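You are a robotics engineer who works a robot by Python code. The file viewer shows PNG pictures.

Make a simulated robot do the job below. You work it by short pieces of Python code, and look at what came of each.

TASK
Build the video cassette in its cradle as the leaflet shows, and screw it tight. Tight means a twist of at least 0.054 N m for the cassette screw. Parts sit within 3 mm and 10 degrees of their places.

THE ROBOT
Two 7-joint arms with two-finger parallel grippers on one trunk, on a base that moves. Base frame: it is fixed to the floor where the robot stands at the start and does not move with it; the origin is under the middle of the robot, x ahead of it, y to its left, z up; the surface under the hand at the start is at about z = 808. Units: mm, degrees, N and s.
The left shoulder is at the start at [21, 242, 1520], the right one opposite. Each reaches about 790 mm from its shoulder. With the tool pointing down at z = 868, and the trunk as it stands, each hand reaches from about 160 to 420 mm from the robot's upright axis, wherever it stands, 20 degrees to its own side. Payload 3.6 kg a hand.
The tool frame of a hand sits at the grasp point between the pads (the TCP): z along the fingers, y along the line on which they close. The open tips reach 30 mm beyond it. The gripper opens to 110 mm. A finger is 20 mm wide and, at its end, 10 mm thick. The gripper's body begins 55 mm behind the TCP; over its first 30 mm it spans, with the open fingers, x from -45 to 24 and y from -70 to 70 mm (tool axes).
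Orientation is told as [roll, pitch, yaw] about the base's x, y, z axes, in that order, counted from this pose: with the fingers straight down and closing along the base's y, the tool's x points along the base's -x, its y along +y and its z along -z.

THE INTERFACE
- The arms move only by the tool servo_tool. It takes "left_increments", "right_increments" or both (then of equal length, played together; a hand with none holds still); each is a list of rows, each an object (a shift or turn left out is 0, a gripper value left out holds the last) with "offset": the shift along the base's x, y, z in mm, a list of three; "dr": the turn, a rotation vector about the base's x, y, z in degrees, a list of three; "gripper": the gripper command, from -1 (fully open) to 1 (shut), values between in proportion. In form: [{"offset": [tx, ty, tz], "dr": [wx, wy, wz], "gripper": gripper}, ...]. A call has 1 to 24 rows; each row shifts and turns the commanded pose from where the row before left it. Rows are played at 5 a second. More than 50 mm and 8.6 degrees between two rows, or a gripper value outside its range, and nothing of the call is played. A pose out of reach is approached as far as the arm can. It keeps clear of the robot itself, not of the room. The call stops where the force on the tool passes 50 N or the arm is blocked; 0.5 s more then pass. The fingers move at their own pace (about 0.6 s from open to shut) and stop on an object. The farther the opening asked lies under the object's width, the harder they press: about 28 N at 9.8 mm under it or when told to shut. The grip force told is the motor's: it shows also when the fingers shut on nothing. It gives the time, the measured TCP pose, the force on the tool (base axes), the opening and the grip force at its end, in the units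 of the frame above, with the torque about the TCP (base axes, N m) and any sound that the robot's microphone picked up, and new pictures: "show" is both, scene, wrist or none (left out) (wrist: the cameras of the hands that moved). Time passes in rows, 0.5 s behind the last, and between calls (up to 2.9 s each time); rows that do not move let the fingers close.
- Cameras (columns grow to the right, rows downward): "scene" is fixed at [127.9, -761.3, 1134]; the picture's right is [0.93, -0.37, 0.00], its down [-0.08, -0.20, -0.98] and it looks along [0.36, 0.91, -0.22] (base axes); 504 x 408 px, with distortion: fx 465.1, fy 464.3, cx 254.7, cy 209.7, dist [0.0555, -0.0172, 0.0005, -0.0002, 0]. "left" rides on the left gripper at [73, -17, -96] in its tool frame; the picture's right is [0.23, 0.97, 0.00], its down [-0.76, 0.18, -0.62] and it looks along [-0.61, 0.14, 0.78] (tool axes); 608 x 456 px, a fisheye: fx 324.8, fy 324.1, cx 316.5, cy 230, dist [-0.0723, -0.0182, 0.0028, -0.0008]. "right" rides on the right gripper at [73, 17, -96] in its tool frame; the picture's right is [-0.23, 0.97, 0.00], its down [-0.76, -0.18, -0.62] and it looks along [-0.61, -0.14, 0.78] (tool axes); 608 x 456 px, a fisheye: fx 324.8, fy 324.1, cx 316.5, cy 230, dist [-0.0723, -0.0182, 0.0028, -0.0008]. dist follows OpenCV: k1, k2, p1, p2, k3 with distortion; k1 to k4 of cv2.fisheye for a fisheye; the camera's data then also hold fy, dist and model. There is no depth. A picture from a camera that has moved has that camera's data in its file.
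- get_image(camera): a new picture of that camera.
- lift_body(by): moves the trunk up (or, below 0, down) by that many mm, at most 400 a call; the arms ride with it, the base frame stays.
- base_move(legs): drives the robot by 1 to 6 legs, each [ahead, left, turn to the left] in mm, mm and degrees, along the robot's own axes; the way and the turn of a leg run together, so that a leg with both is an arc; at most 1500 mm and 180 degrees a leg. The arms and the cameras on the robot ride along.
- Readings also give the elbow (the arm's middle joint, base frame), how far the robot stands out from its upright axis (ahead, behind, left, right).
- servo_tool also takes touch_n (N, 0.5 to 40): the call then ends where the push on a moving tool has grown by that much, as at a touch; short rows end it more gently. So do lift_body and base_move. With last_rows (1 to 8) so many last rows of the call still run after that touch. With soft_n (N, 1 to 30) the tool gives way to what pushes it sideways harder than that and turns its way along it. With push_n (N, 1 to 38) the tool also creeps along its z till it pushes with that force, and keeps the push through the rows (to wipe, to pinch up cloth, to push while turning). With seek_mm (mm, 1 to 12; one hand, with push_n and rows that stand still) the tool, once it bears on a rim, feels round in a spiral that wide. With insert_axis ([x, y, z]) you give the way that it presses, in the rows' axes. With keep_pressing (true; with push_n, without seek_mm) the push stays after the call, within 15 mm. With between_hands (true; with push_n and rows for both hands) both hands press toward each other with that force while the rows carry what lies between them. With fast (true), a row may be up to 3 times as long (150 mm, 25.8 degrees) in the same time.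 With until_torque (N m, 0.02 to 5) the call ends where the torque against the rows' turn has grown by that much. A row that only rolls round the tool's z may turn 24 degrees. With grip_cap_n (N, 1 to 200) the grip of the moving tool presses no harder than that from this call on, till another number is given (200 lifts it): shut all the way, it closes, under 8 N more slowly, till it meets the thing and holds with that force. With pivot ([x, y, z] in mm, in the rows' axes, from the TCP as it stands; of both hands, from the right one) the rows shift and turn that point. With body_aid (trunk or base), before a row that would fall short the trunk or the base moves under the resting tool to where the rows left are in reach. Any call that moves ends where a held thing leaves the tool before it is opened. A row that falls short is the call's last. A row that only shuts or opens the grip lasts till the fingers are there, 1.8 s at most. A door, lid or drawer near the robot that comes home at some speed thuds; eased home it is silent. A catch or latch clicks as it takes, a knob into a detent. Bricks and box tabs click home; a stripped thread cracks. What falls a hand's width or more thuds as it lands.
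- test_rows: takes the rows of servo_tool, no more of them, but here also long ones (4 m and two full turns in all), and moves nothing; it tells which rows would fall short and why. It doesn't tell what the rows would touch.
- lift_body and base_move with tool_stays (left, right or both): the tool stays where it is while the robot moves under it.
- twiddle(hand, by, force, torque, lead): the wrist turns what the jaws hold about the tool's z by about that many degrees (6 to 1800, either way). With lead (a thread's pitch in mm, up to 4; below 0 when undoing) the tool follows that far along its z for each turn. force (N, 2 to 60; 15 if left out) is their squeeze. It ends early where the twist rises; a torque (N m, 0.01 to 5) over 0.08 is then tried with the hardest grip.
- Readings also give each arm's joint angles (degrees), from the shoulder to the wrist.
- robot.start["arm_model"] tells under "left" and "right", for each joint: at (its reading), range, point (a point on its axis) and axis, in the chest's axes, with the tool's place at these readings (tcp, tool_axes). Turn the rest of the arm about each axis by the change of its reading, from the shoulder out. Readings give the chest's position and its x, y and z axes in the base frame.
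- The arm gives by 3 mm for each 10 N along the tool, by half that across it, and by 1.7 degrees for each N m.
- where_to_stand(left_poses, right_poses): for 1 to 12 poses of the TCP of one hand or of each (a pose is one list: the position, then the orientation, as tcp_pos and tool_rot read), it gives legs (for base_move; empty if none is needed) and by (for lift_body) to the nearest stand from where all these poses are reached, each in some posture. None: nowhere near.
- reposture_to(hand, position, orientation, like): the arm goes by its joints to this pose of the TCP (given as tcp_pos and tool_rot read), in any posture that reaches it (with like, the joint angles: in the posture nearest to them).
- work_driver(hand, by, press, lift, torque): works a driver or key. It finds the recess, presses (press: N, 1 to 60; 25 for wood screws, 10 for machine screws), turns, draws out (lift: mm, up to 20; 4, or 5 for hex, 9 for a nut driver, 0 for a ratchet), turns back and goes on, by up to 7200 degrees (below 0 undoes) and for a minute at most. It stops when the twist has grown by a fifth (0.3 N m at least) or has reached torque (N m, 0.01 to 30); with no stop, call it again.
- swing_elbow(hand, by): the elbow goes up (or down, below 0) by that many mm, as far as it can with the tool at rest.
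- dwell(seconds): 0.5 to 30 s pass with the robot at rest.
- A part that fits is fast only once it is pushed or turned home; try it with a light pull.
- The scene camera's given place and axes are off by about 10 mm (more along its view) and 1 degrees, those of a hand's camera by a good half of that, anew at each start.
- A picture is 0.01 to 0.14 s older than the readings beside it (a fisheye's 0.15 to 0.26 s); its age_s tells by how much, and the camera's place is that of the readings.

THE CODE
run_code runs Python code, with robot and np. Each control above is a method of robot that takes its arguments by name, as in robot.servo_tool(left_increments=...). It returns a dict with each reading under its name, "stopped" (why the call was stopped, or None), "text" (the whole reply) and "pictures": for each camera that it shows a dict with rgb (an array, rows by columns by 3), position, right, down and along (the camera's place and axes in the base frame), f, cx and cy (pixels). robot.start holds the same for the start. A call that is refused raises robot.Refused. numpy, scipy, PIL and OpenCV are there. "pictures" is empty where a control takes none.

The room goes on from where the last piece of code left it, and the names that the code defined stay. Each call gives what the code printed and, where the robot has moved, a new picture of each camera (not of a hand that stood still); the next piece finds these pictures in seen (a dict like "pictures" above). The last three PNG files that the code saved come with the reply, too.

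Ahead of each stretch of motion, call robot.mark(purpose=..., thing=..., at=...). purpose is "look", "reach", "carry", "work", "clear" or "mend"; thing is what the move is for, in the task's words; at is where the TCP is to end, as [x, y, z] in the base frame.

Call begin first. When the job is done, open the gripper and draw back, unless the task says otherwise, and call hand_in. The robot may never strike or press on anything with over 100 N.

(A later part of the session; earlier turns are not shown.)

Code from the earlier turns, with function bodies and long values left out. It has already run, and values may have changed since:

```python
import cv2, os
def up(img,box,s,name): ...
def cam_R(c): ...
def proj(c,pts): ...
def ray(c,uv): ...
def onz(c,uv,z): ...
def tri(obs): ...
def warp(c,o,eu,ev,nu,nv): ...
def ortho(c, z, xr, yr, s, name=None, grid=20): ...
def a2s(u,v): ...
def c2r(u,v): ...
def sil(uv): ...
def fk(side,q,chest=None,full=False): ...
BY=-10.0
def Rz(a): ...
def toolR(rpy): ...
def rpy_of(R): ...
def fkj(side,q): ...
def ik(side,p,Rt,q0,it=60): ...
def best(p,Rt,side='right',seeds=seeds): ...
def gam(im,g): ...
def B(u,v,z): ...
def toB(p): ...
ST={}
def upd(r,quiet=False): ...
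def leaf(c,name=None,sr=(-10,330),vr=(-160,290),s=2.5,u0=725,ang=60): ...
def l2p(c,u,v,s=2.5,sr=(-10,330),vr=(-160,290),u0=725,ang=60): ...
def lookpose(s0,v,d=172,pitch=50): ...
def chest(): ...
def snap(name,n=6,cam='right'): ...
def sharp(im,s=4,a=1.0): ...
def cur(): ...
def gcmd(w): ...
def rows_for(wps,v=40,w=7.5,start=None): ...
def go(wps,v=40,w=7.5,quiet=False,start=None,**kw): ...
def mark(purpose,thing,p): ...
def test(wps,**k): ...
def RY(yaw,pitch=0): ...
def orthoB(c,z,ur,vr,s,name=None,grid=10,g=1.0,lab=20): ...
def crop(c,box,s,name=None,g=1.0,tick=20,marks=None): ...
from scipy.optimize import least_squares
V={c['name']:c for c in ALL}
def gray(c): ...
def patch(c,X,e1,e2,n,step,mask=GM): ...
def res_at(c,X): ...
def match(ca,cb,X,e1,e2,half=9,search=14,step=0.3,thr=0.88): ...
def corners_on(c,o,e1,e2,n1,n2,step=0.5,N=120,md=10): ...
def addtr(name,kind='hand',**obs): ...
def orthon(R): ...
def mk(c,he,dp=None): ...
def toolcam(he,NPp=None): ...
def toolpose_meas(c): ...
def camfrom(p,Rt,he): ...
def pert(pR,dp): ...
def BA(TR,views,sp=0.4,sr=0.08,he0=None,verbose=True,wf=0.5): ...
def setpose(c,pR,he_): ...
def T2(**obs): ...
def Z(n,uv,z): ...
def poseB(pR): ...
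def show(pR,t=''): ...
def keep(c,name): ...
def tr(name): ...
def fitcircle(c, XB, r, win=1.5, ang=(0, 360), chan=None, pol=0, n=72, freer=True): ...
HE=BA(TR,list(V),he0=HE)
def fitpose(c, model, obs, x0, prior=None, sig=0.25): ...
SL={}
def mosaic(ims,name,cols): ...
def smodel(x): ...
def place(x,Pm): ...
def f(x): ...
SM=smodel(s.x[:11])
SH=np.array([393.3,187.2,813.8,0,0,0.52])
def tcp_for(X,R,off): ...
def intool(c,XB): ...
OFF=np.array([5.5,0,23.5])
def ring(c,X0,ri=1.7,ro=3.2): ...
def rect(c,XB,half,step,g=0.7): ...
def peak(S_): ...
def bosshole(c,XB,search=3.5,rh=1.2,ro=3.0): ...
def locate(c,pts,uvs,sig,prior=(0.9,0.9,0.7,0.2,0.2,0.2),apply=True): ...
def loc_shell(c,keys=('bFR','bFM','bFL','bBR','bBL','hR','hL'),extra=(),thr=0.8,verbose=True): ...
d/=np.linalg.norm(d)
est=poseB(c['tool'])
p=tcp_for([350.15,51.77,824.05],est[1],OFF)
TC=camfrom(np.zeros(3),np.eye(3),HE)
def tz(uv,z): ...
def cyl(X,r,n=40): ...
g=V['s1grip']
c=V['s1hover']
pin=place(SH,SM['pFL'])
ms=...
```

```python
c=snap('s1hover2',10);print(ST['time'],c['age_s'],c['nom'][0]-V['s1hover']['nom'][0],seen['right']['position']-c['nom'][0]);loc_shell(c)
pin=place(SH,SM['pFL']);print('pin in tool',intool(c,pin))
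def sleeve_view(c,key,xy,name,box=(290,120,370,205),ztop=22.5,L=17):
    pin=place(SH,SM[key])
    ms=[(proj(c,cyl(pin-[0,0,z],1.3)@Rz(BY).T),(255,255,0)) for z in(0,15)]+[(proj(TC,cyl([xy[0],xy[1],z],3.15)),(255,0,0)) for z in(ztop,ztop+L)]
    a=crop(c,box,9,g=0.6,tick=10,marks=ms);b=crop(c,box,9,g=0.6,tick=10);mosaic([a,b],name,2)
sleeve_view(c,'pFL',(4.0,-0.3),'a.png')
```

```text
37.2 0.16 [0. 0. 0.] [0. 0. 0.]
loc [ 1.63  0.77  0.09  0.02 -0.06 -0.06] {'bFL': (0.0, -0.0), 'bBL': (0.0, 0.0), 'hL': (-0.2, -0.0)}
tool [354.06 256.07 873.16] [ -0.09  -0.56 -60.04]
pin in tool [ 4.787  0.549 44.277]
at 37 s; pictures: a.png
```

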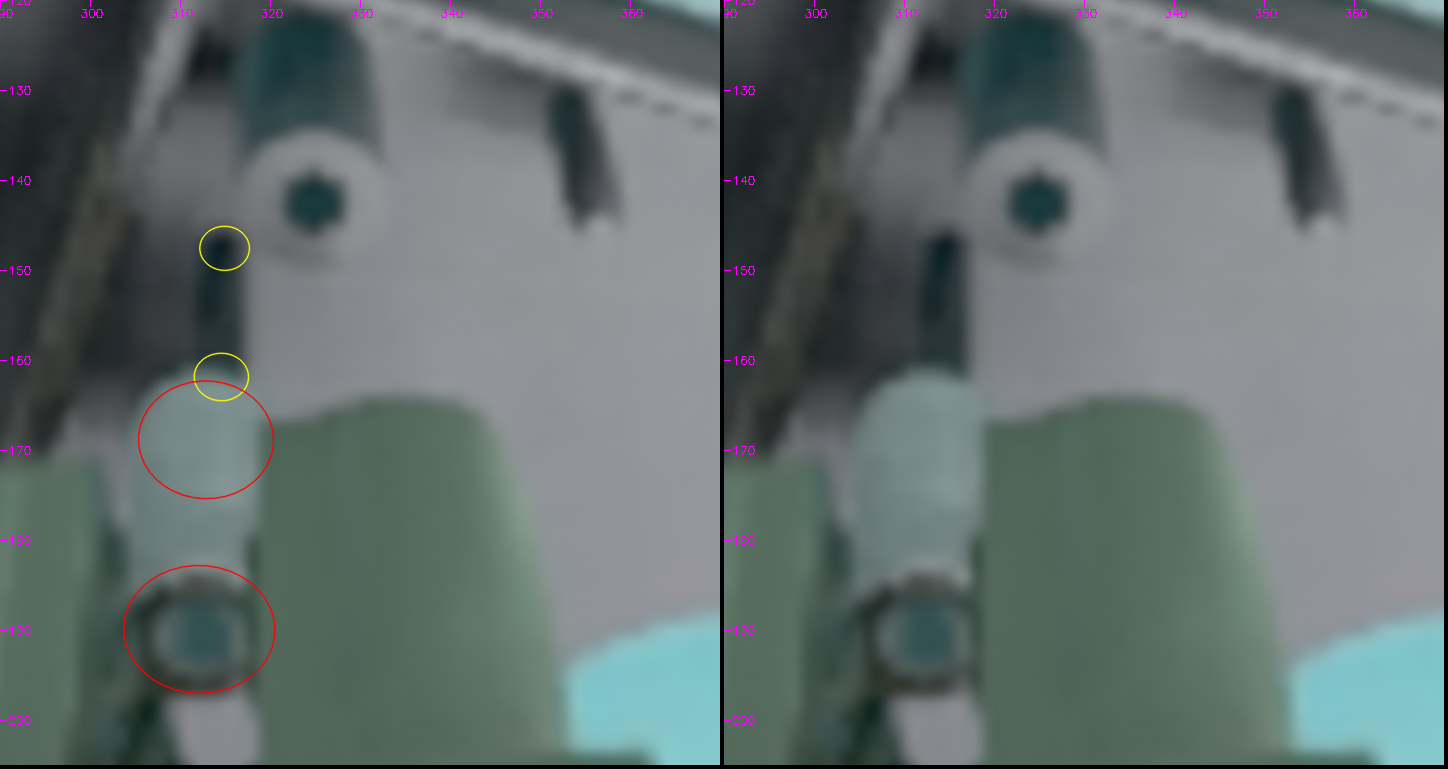

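```python
r=upd(robot.dwell(seconds=0.5))
c=snap('s1hover3',10);print(c['nom'][0]-V['s1hover']['nom'][0]);loc_shell(c)
pin=place(SH,SM['pFL']);print('pin in tool',intool(c,pin))
sleeve_view(c,'pFL',(4.2,-0.3),'a.png')
print([k for k in r if 'force' in k], r['text'][:600])
```

```text
stop None | t 37.7 | R [352.9 255.  874.3] [ -0.2  -0.6 -69.9] F [0.2, -0.7, -1.2] open 5.4 grip 13.1 q [ -16.   -3.  -16.  108.   29. -113.  137.]
[-0.3 -0.4  0.1]
loc [ 1.51  0.98 -0.01  0.05 -0.11 -0.01] {'bFL': (-0.0, -0.0), 'bBL': (-0.0, 0.0), 'hL': (0.3, -0.2)}
tool [353.69 255.83 873.1 ] [ -0.02  -0.54 -59.92]
pin in tool [ 4.795  0.947 44.217]
['left_ft_force', 'left_mean force', 'left_finger_force', 'right_ft_force', 'right_mean force', 'right_finger_force'] time: 37.7
left_tcp_pos: [432.9, 419.8, 935.9]
left_tool_rot: [-0.1, 0.0, 15.1]
left_ft_force: [0.3, -0.6, 0.4]
left_mean force: [0.12, 0.47, 0.29]
left_torque: [0.03, -0.01, 0.02]
left_opening: 110.0
left_finger_force: 0.1
left_joint angles: [8.6, -3.1, -29.6, 96.8, 49.0, -131.8, 78.2]
left_elbow: [158.8, 494.7, 1083.2]
right_tcp_pos: [391.8, 189.8, 874.3]
right_tool_rot: [-0.2, -0.6, -69.9]
right_ft_force: [0.2, -0.7, -1.2]
right_mean force: [0.22, -0.02, -0.48]
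right_torque: [-0.05, 0.03, -0.01]
right_opening: 5.4
right_finger_force: 13.1
right_joint angles: [-15.9, -2.7, -16.5, 108.0, 29.0
at 38 s; pictures: scene, a.png
```

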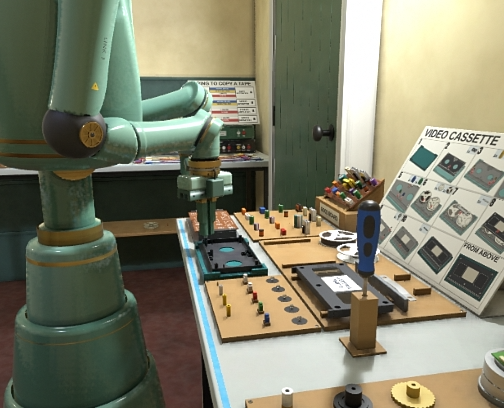

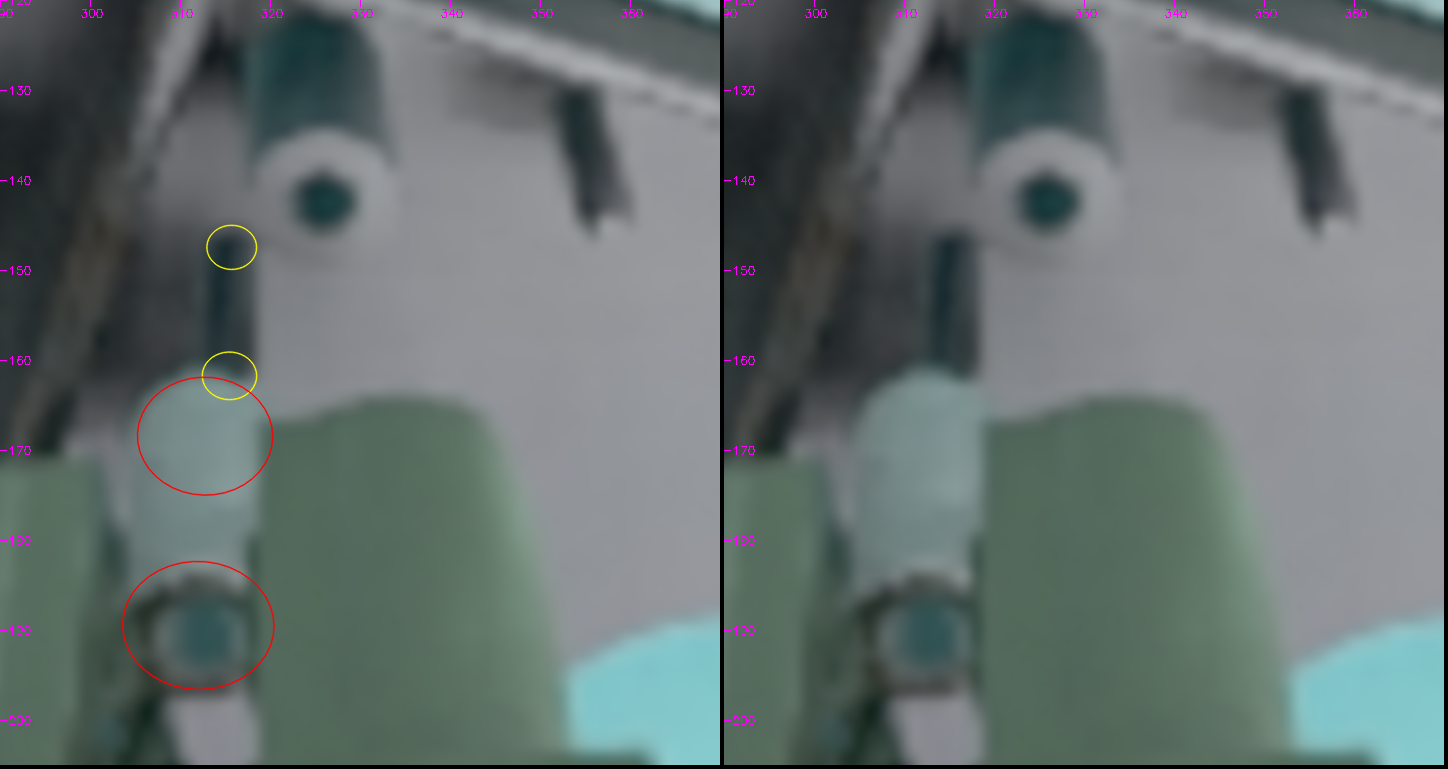

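```python
def insert(c,target_top,bottom_tool,depth,yaw,touch=4,over=2.0,v1=2.0,v2=1.2,slow=4):
    # bring the part's bottom (tool coords) over target_top (bench), tool upright, then go down by touch
    est=poseB(c['tool']);R=RY(yaw)
    p0=tcp_for(target_top,R,bottom_tool);gap=est[0][2]-p0[2]
    print('shift',np.round(p0-est[0],2))
    h=min(2.5,max(gap-1,0.5))
    return go([dict(p=p0+[0,0,h],R=R,v=4),dict(n=1),dict(p=p0-[0,0,2.5],v=v2),dict(p=p0-[0,0,max(depth-slow,2.6)],v=v1),dict(p=p0-[0,0,depth+over],v=1.0)],start=est,touch_n=touch),p0
mark('carry','silver guide sleeve',tcp_for(pin-[0,0,15],RY(-60),[4.45,-0.4,39.5]))
r,p0=insert(c,pin,[4.45,-0.4,39.5],15,-60)
c=snap('s1in');loc_shell(c);print('pin in tool',intool(c,pin),ST['right_torque'])
sleeve_view(c,'pFL',(4.2,-0.3),'a.png',box=(280,130,370,215))
```

```text
shift [ 1.18  0.6  -4.76]
stop stopped in row 18 (right hand): the force on the tool changed by as much as was asked; the commanded pose now lies on the row's line, as far along as the tool got | t 41.9 | R [355.5 254.  854.4] [ -0.2   0.1 -69.9] F [-0.9, -0.1, 1.5] open 5.4 grip 12.4 q [ -15.   -1.  -17.  104.   29. -108.  136.]
loc [-0.02  1.34  0.36  0.04 -0.03 -0.  ] {'bBL': (0.1, 0.0), 'hL': (-0.4, -0.1)}
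tool [355.09 255.8  854.15] [ -0.19   0.18 -59.88]
pin in tool [ 5.023 -0.176 25.324] [0.02, 0.04, 0.0]
at 42 s; pictures: scene, right, a.png
```

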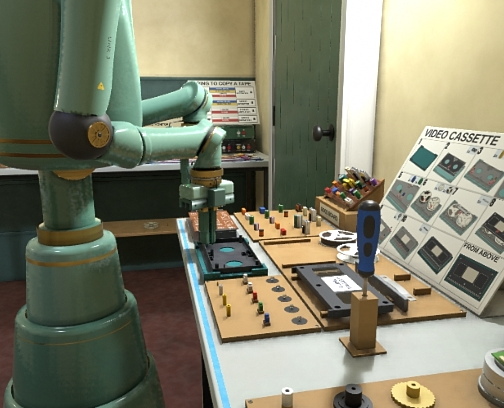

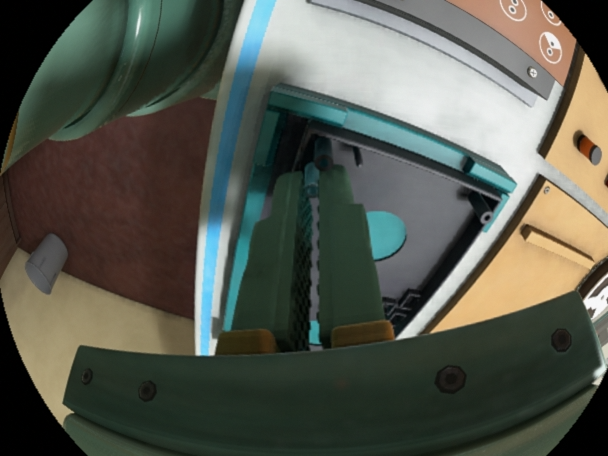

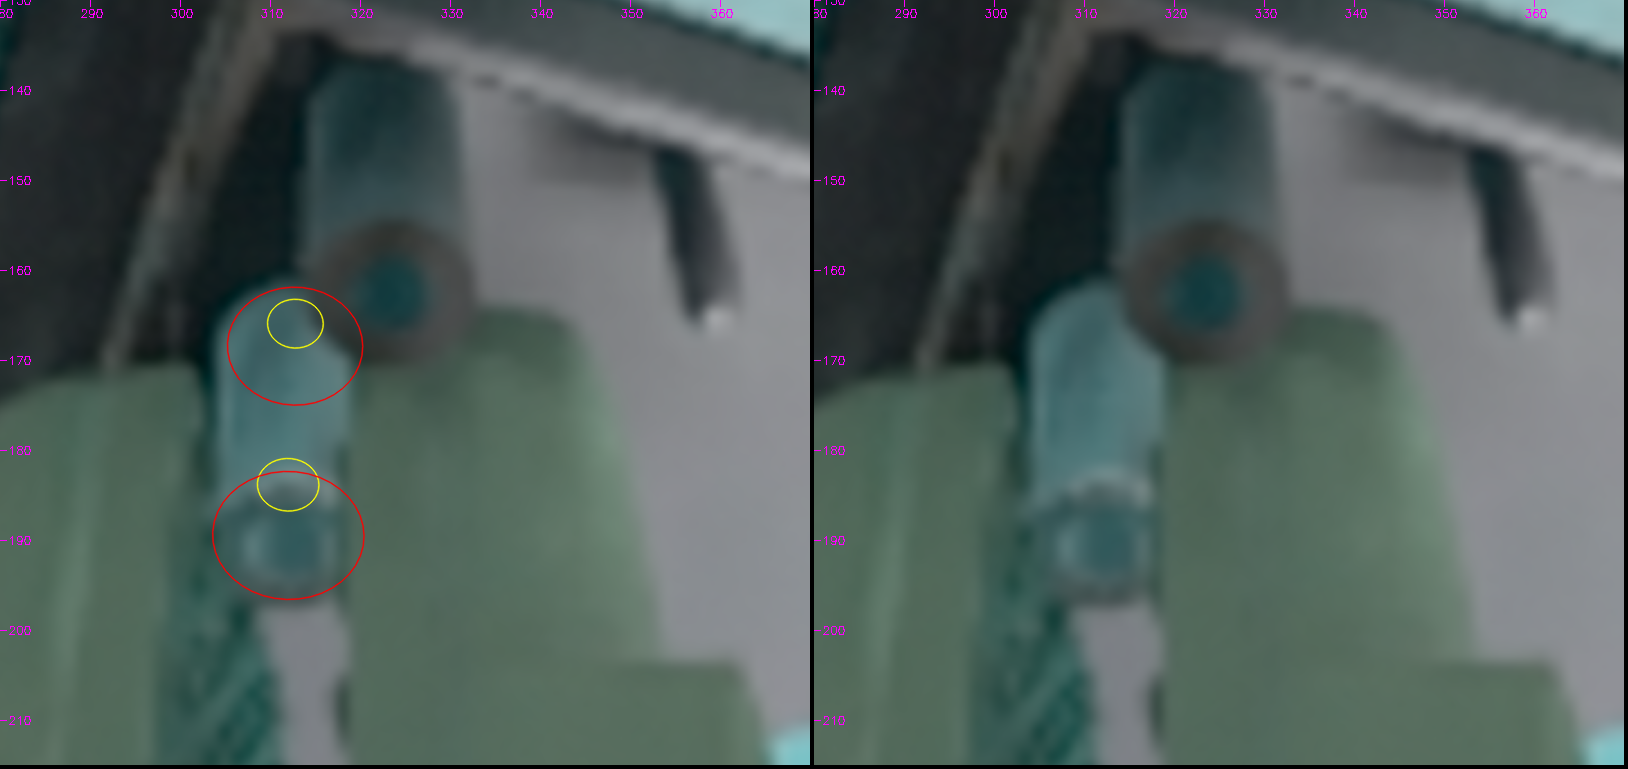

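```python
pv=V['parts']
for n,uv,z in [('s1',(483.5,67.7),824.05),('s2',(410,69.7),824.05),('y1',(324.2,81),825.0),('y2',(240,100.7),825.0)]:
    X0=Z('parts',uv,z);X,rr,e=fitcircle(pv,X0,3.2,0.6);SL[n]=X;print(n,np.round(X,2),round(rr,2))
est=poseB(c['tool']);p=est[0]
mark('clear','silver guide sleeve',p+[0,0,22])
r=go([dict(p=p+[0,0,0.3],g=gcmd(12)),dict(n=1),dict(p=p+[0,0,8],v=8),dict(p=p+[0,0,22],v=15)],start=est)
c1=snap('s1done',4);crop(c1,(280,110,380,200),8,'b.png',g=0.6,tick=10)
R=RY(0);pt=tcp_for(SL['y1'],R,OFF)
mark('reach','yellow guide sleeve',pt)
r=go([dict(p=pt+[0,30,30],R=R,g=gcmd(16)),dict(p=pt+[0,0,12],v=20),dict(p=pt,v=6),dict(n=2)],start=(p+[0,0,22],est[1]))
c=snap('y1pre');show(poseB(c['tool']));print(pt)
X=ring(c,SL['y1'])
crop(c,(250,120,380,230),7,'a.png',g=0.8,tick=10,marks=[(proj(c,B(*X)),(255,0,0))])
```

```text
s1 [350.14  51.82 824.05] 3.21
s2 [350.48  11.52 824.05] 3.17
y1 [350.64 -28.73 825.  ] 3.21
y2 [351.   -68.66 825.  ] 3.2
stop None | t 43.2 | R [354.4 253.4 876.5] [ -0.2   0.2 -69.9] F [-0.1, -0.1, 0.3] open 12.4 grip 0.1 q [ -16.   -3.  -16.  108.   30. -113.  136.]
stop None | t 46.0 | R [356.4 -30.3 848.6] [  0.1   0.  -10.2] F [0.8, 0.4, -0.1] open 16.3 grip 0.1 q [-42.  46.  -4. 109.  52. -68.  63.]
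 [355.5  -30.89 847.39] [ 0.11  0.01 -0.15]
[356.141 -28.732 848.5  ]
ring [349.091 -29.261 825.   ] 3.21 [349.034 -29.244 825.   ] 3.24 tool [ 6.411  1.574 22.394]
at 46 s; pictures: scene, right, b.png, a.png
```

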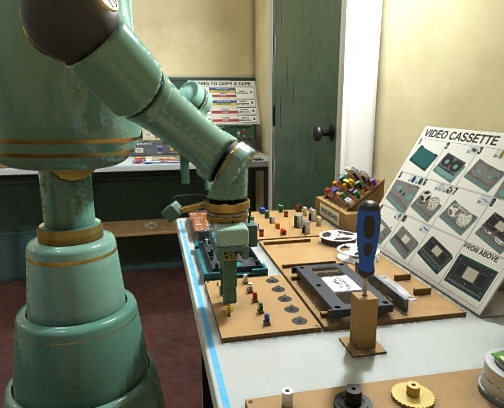

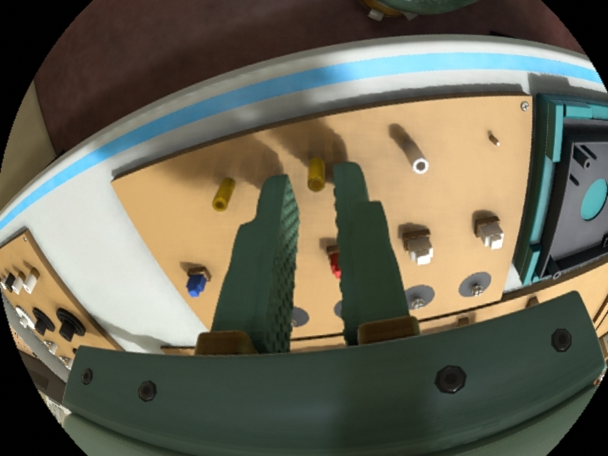

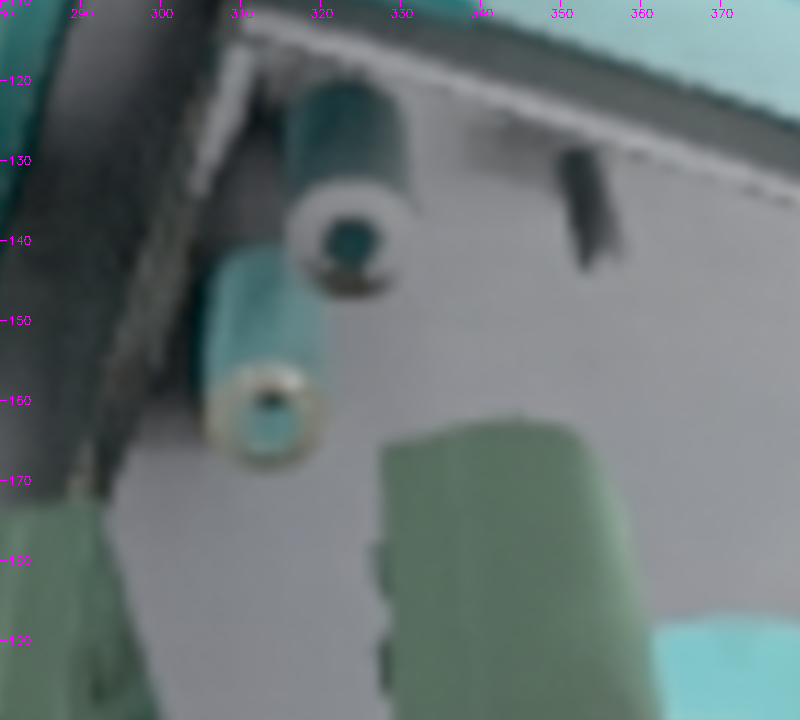

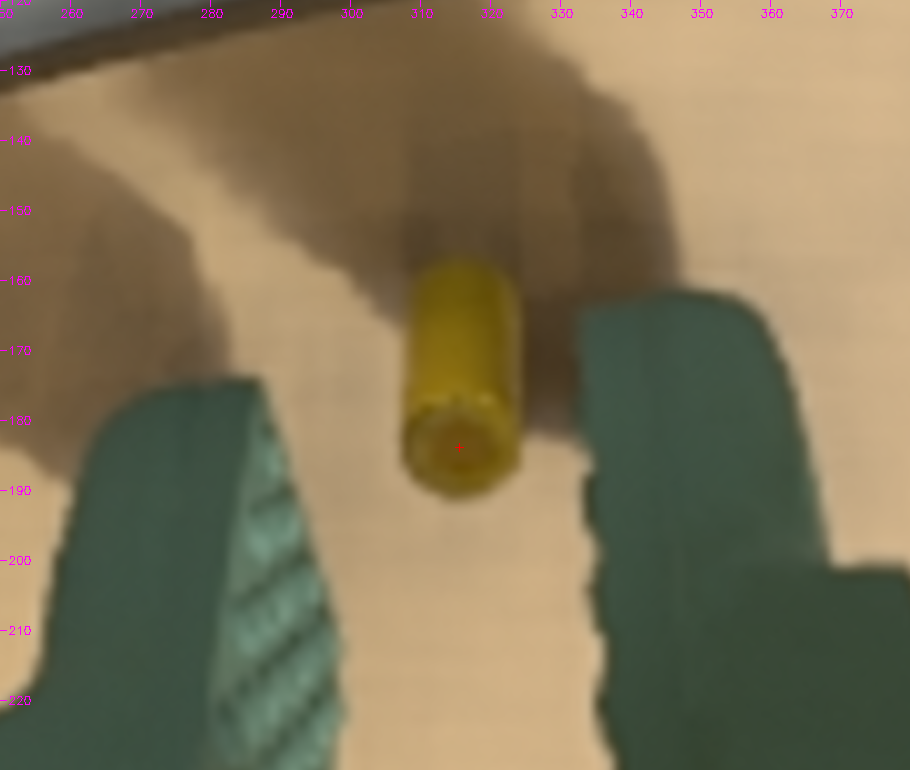

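```python
Y0=-0.35
def pick_sleeve(c,X,key,yaw,name,thing,xo=5.3,via=None):
    est=poseB(c['tool']);t=intool(c,X);p=est[0]+est[1]@np.array([t[0]-xo,t[1]-Y0,0])
    r=go([dict(p=p),dict(g=1),dict(n=3)],start=est,grip_cap_n=14)
    if not 3<ST['right_opening']<8: print('bad grip');return
    Rp=RY(yaw);top=place(SH,SM[key])+[0,0,17+5];pp=tcp_for(top,Rp,[xo,0,23])
    mark('carry',thing,pp)
    d=pp-p;d[2]=0;d/=np.linalg.norm(d)
    r=go([dict(p=p+[0,0,16],v=8),dict(p=p+20*d+[0,0,38]),dict(p=pp-20*d+[0,0,13],R=Rp),dict(p=pp,v=13),dict(n=2)],start=(p,est[1]))
    c=snap(name);loc_shell(c);print('pin in tool',intool(c,place(SH,SM[key])));return c
c=pick_sleeve(c,X,'pSL',0,'y1hover','yellow guide sleeve')
sleeve_view(c,'pSL',(5.3,-0.35),'a.png',ztop=22.8,L=17.3,box=(275,120,355,205))
```

```text
stop None | t 47.5 | R [354.2 -28.1 848.6] [  0.1   0.1 -10.2] F [-0.3, -1.1, 0.2] open 6.1 grip 15.1 q [-42.  46.  -4. 109.  52. -68.  64.]
stop None | t 50.6 | R [370.5 275.7 874.7] [  0.    0.1 -10.2] F [-0.1, 0.3, -0.3] open 5.1 grip 13.4 q [  -4.   11.  -32.  104.   44. -114.   96.]
loc [ 1.19  1.17  1.4  -0.04  0.02  0.08] {'bFR': (-0.0, -0.0), 'bFM': (-0.1, -0.0), 'bFL': (0.1, 0.0), 'bBR': (0.1, 0.1), 'hR': (0.1, -0.2)}
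tool [371.24 276.8  875.63] [-0.09  0.15 -0.11]
pin in tool [ 4.298 -3.098 46.807]
at 51 s; pictures: scene, right, a.png
```

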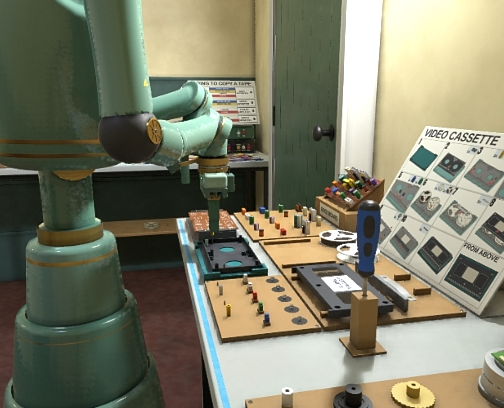

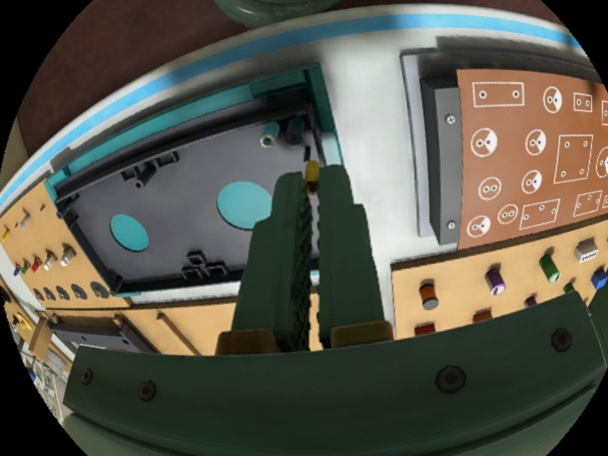

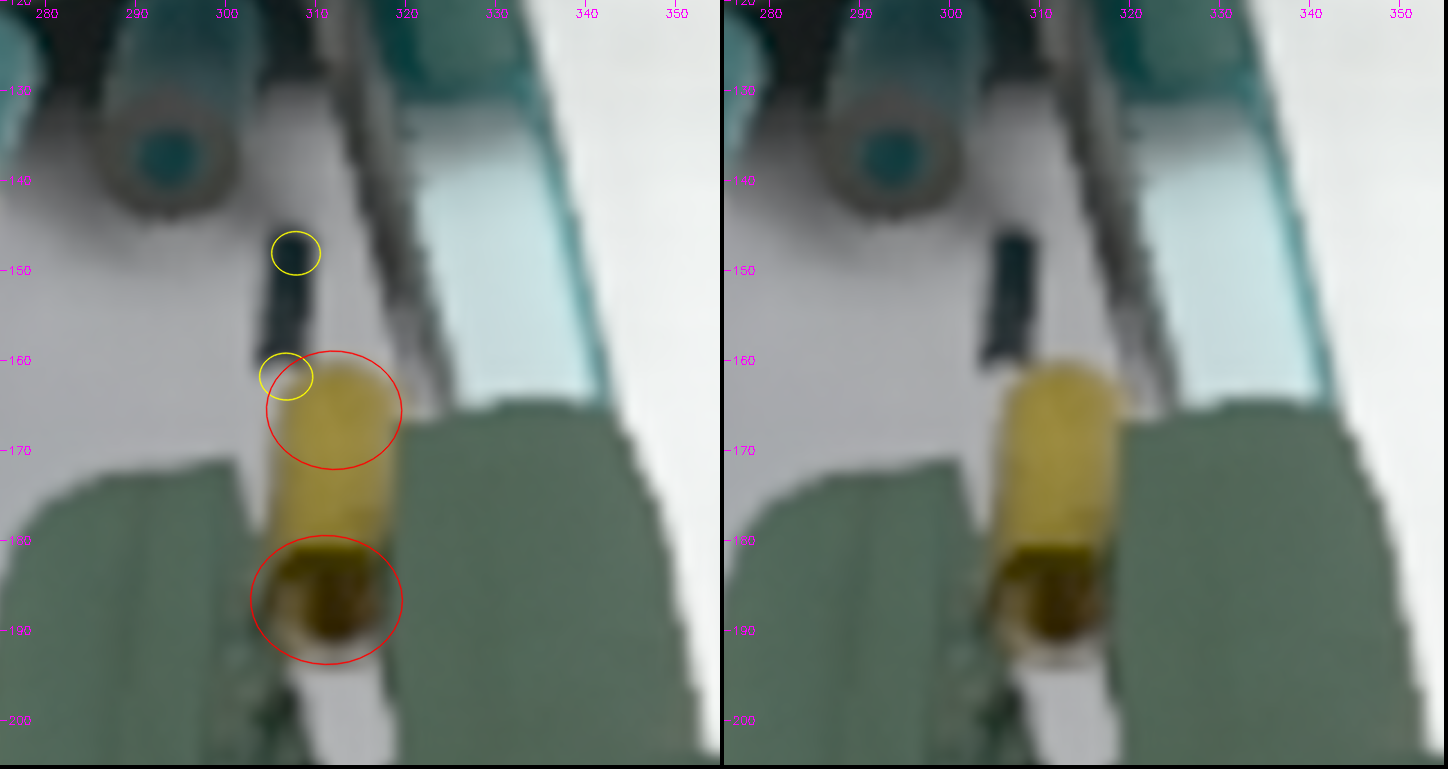

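```python
SM['pSL']=np.array([-25.85,86.45,15.04]);SM['pSR']=np.array([-25.85,-86.45,15.04])
pin=place(SH,SM['pSL']);bt=[4.9,-0.2,40.1]
mark('carry','yellow guide sleeve',tcp_for(pin-[0,0,15],RY(0),bt))
r,p0=insert(c,pin,bt,15,0)
c=snap('y1in');loc_shell(c);print('pin in tool',intool(c,pin),ST['right_torque'])
sleeve_view(c,'pSL',(5,-0.3),'a.png',box=(275,130,365,215),ztop=22.8,L=17.3)
```

```text
shift [ 0.32 -3.18 -6.69]
stop stopped in row 6 (right hand): the force on the tool changed by as much as was asked; the commanded pose now lies on the row's line, as far along as the tool got | t 52.3 | R [372.4 271.6 869.8] [  0.    0.1 -10.2] F [-0.4, -0.1, 2.3] open 5.1 grip 13.0 q [  -4.   12.  -32.  103.   44. -113.   95.]
loc [-0.22  0.97  0.4  -0.03  0.03  0.16] {'bFR': (-0.0, 0.0), 'bFM': (-0.1, -0.0), 'bBR': (0.0, 0.0), 'hR': (0.3, -0.1), 'hL': (0.3, 0.0)}
tool [371.78 272.17 869.74] [-0.12  0.12 -0.04]
pin in tool [ 5.024  1.324 40.91 ] [0.02, -0.02, 0.01]
at 52 s; pictures: scene, right, a.png
```

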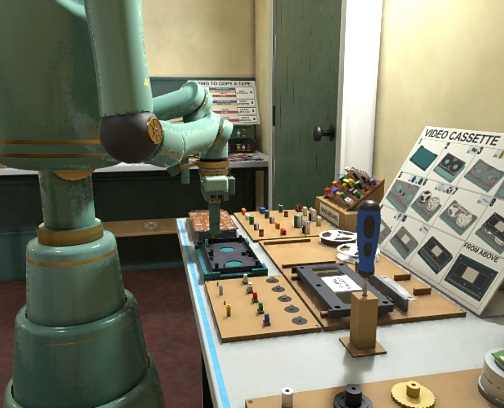

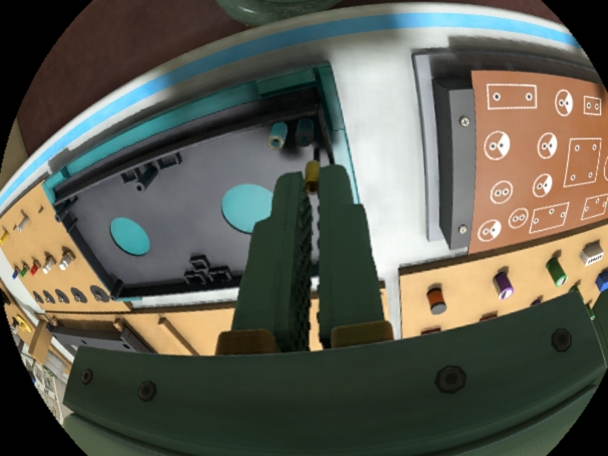

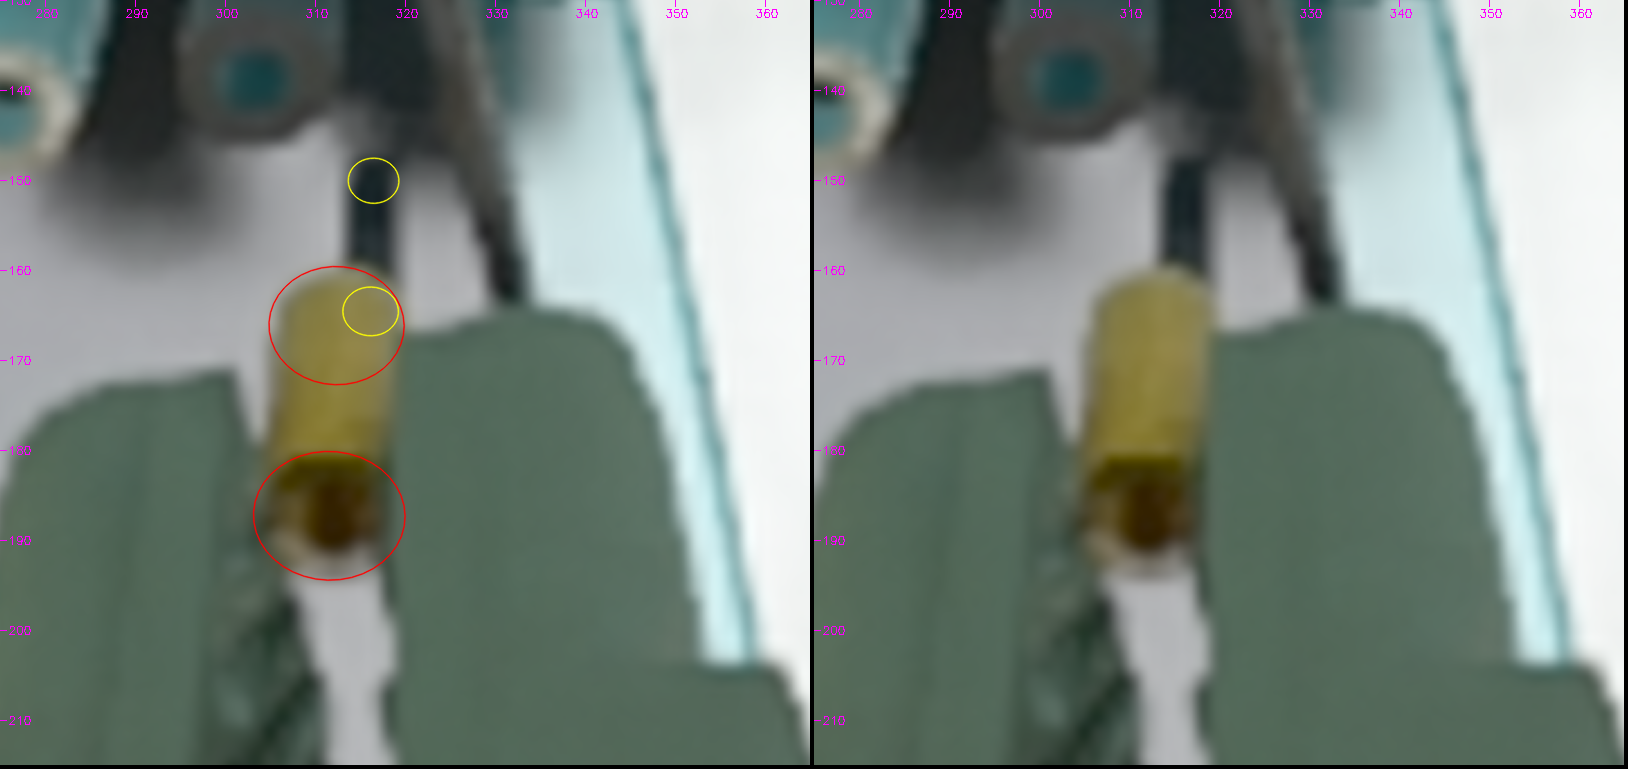

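```python
def align(c,target_top,bt,yaw,name,h=1.5,loc=None,**kw):
    est=poseB(c['tool']);R=RY(yaw);p0=tcp_for(target_top,R,bt)+[0,0,h];print('shift',np.round(p0-est[0],2))
    wps=[dict(p=p0,R=R,v=4),dict(n=2)]
    if p0[2]>est[0][2]: wps=[dict(p=np.r_[est[0][:2],p0[2]])]+wps
    r=go(wps,start=est,**kw)
    c=snap(name);(loc or loc_shell)(c);est=poseB(c['tool']);err=np.asarray(target_top)-(est[0]+est[1]@np.array(bt));print('left error',np.round(err,2));return c,err
def descend(c,target_top,bt,depth,touch=4,over=2.0,v1=2.0,v2=1.2,slow=4,corr=1.0):
    est=poseB(c['tool']);err=np.asarray(target_top)-(est[0]+est[1]@np.array(bt));p0=est[0]+err*[corr,corr,1]
    return go([dict(p=np.r_[p0[:2],max(est[0][2]-0.6,p0[2]+0.6)]),dict(p=p0-[0,0,2.5],v=v2),dict(p=p0-[0,0,max(depth-slow,2.6)],v=v1),dict(p=p0-[0,0,depth+over],v=1.0)],start=est,touch_n=touch)
bt=[4.9,-0.15,40.5]
mark('mend','yellow guide sleeve',tcp_for(pin-[0,0,15],RY(0),bt))
c,err=align(c,pin,bt,0,'y1al',h=2.0)
if np.hypot(*err[:2])<0.7:
    r=descend(c,pin,bt,15)
    c=snap('y1in2');loc_shell(c);print('pin in tool',intool(c,pin),ST['right_torque'])
sleeve_view(c,'pSL',(5,-0.3),'a.png',box=(275,130,365,215),ztop=23,L=17.3)
```

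```text
shift [-0.21  1.4   1.6 ]
stop None | t 53.2 | R [373.1 273.6 871.3] [  0.    0.1 -10.2] F [0.1, 0.4, 0.2] open 5.1 grip 12.7 q [  -4.   12.  -32.  104.   44. -113.   96.]
loc [-0.2  -0.27  0.83 -0.08  0.01  0.11] {'bFR': (-0.0, -0.0), 'bFM': (-0.1, 0.0), 'bBR': (0.1, 0.1), 'hR': (0.1, -0.3), 'hL': (0.1, 0.1)}
tool [372.35 273.34 871.32] [-0.12  0.09 -0.03]
left error [-0.72  0.3  -1.98]
at 53 s; pictures: scene, a.png
```

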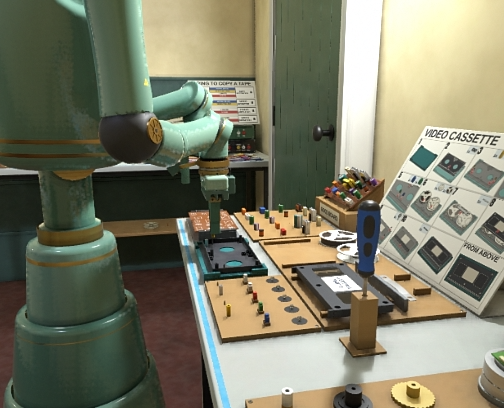

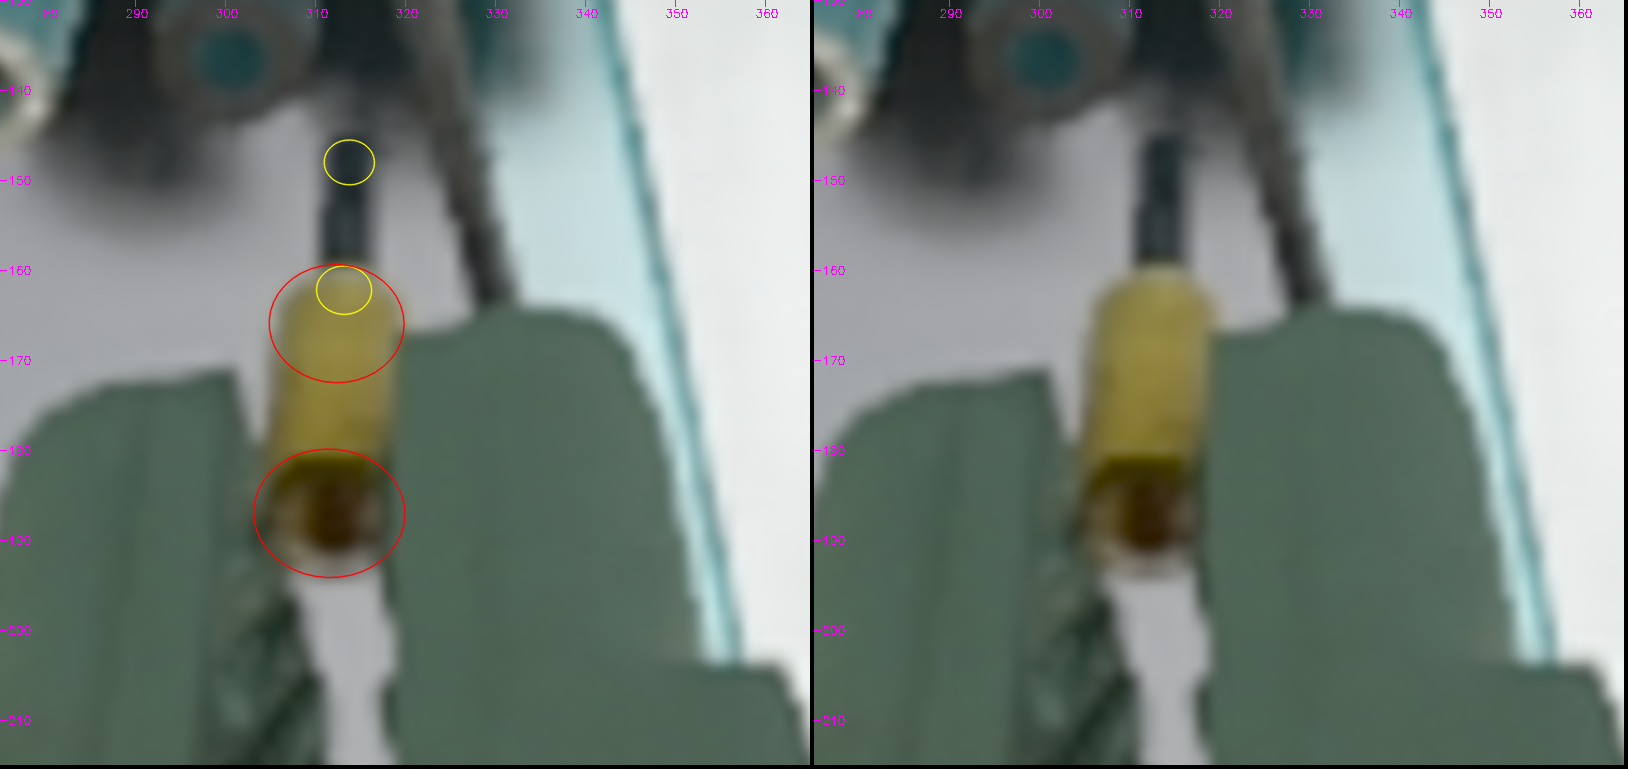

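```python
LL=[snap('l',3,'left')]
mark('carry','yellow guide sleeve',tcp_for(pin-[0,0,15],RY(0),bt))
r=descend(c,pin,bt,15,corr=0.85)
c=snap('y1in2');loc_shell(c);print('pin in tool',intool(c,pin),ST['right_torque'])
LL.append(snap('l',3,'left'))
def lshift(a,b):
    A=cv2.cvtColor(a['rgb'],cv2.COLOR_RGB2GRAY)[60:150,200:300].astype(np.float32);Bm=cv2.cvtColor(b['rgb'],cv2.COLOR_RGB2GRAY)[50:160,190:310].astype(np.float32)
    j,i,m=peak(cv2.matchTemplate(Bm,A,cv2.TM_CCOEFF_NORMED));return round(i-10,2),round(j-10,2),round(m,3)
print(lshift(LL[0],LL[1]),LL[1]['position']-LL[0]['position'])
sleeve_view(c,'pSL',(5,-0.3),'a.png',box=(275,130,365,215),ztop=23,L=17.3)
```

```text
stop stopped in row 16 (right hand): the force on the tool changed by as much as was asked; the commanded pose now lies on the row's line, as far along as the tool got | t 56.9 | R [372.2 272.9 854.2] [ -0.3   0.1 -10.1] F [-0.6, -0.1, 1.0] open 5.1 grip 13.2 q [  -4.   12.  -33.  100.   42. -108.   94.]
loc [ 0.06  0.73  0.52 -0.01  0.04  0.05] {'bFR': (-0.0, -0.0), 'bFM': (-0.1, 0.0), 'hR': (0.4, -0.1), 'hL': (0.4, -0.0)}
tool [371.7  273.41 854.02] [-0.28  0.14 -0.07]
pin in tool [ 4.976  0.119 25.195] [0.01, -0.01, -0.01]
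(np.float32(-0.1), np.float32(0.09), 0.998) [-0.2  0.   0. ]
at 57 s; pictures: scene, right, a.png
```

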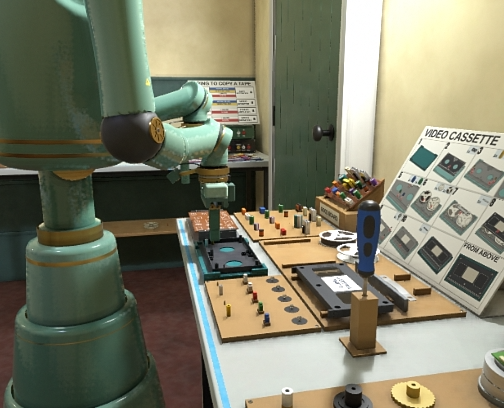

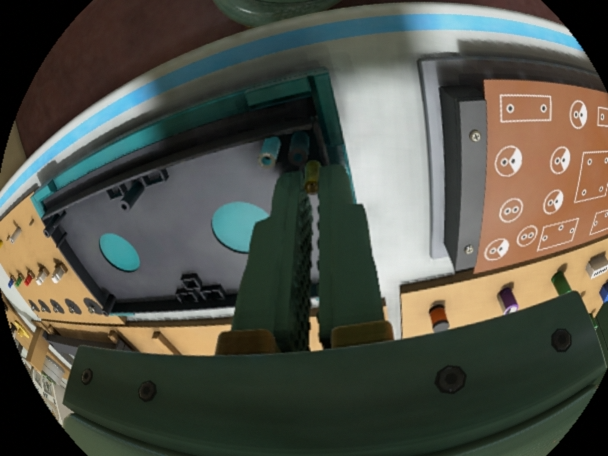

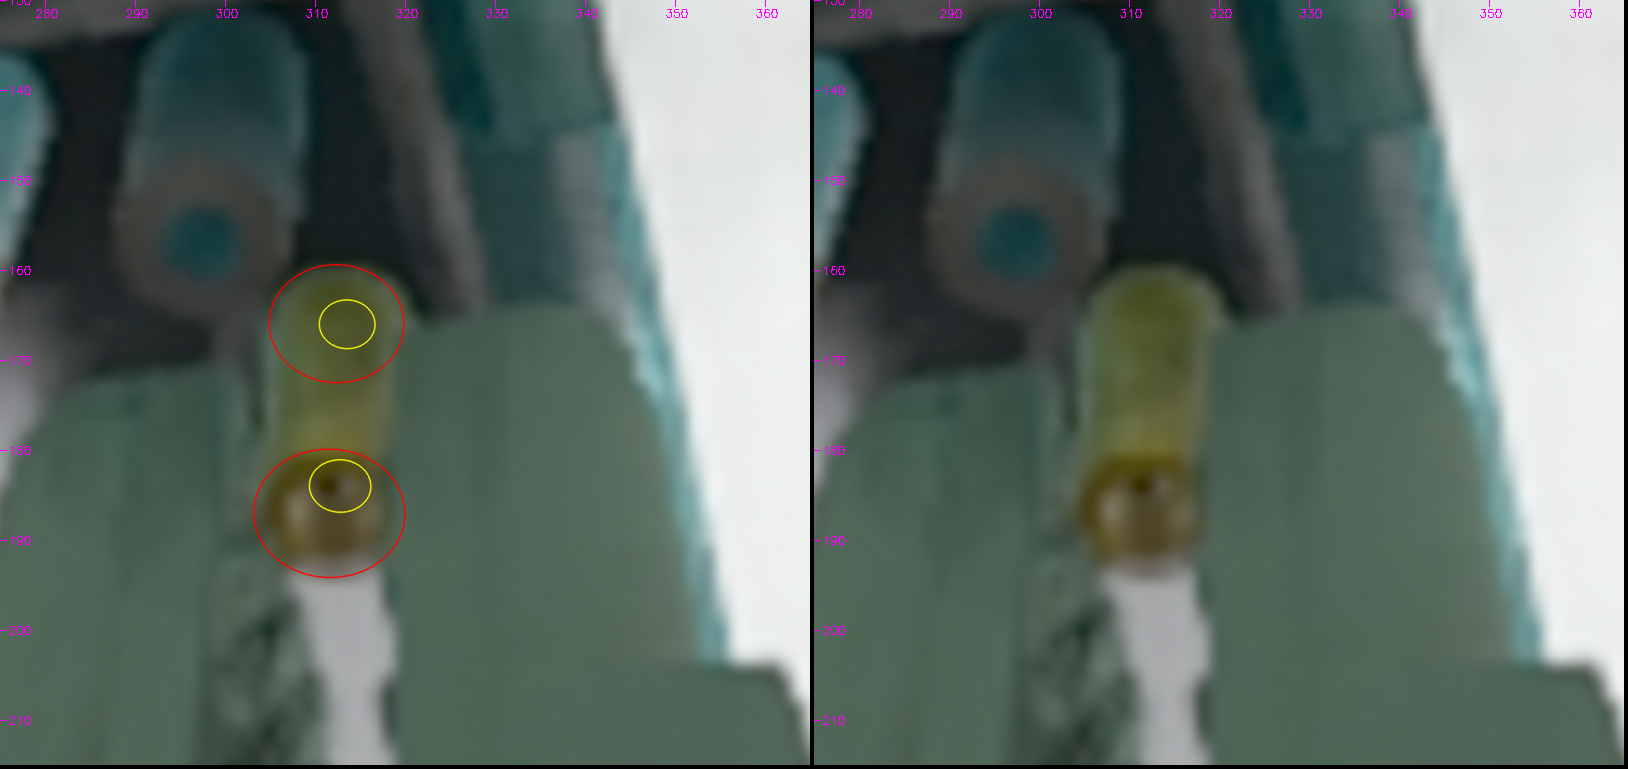

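```python
def release_and_reach(c,X,yaw,thing_old,thing,name,off=OFF,w0=12,w=16,rise=22,high=30):
    est=poseB(c['tool']);p=est[0]
    mark('clear',thing_old,p+[0,0,rise])
    r=go([dict(p=p+[0,0,0.3],g=gcmd(w0)),dict(n=1),dict(p=p+[0,0,8],v=8),dict(p=p+[0,0,rise],v=15)],start=est,quiet=True)
    c1=snap(name+'_prev',4);crop(c1,(260,100,380,210),7,'b.png',g=0.6,tick=10)
    R=RY(yaw);pt=tcp_for(X,R,off);d=pt-p;d[2]=0;d/=np.linalg.norm(d)
    mark('reach',thing,pt)
    r=go([dict(p=pt-30*d+[0,0,high],R=R,g=gcmd(w)),dict(p=pt+[0,0,12],v=20),dict(p=pt,v=6),dict(n=2)],start=(p+[0,0,rise],est[1]))
    c=snap(name);show(poseB(c['tool']));print(pt);return c
c=release_and_reach(c,SL['y2']+[-0.8,-0.8,-0.3],0,'yellow guide sleeve','yellow guide sleeve','y2pre')
X=ring(c,SL['y2']+[-1,-1,-0.7])
crop(c,(250,120,380,230),7,'c.png',g=0.8,tick=10,marks=[(proj(c,B(*X)),(255,0,0))])
t=intool(c,X)
if abs(t[1])<3 and 2<t[0]<9:
    c=pick_sleeve(c,X,'pSR',0,'y2hover','yellow guide sleeve')
    sleeve_view(c,'pSR',(5.3,-0.35),'a.png',ztop=23,L=17.3,box=(275,120,355,205))
```

```text
stop None | t 61.2 | R [356.4 -71.4 848.1] [ 0.2 -0.2 -9.7] F [-0.7, -0.4, -0.7] open 16.0 grip 0.1 q [-48.  52.  -3. 106.  54. -58.  59.]
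 [356.55 -71.3  847.19] [ 0.15 -0.24  0.29]
[355.703 -69.463 848.2  ]
ring [350.698 -69.928 824.3  ] 2.79 [350.166 -69.981 824.3  ] 3.2 tool [ 5.937  1.343 22.87 ]
stop None | t 62.9 | R [354.8 -69.1 848.4] [ 0.  -0.2 -9.8] F [-0.9, 0.2, 0.2] open 5.9 grip 14.5 q [-48.  52.  -3. 106.  54. -59.  60.]
stop None | t 65.3 | R [374.5 101.5 873.8] [  0.2   0.2 -10.3] F [0.8, 0.4, 0.3] open 5.9 grip 14.1 q [-22.  38. -20. 116.  52. -95.  85.]
loc [0.64 2.12 1.05 0.02 0.07 0.04] {'bFR': (-0.0, 0.1), 'bFM': (0.1, -0.1), 'bFL': (-0.0, 0.0), 'bBL': (-0.0, -0.0), 'hL': (-0.1, -0.1)}
tool [374.05 103.54 874.85] [ 0.1   0.24 -0.2 ]
pin in tool [ 5.615 -3.124 46.025]
at 65 s; pictures: scene, right, b.png, c.png, a.png
```

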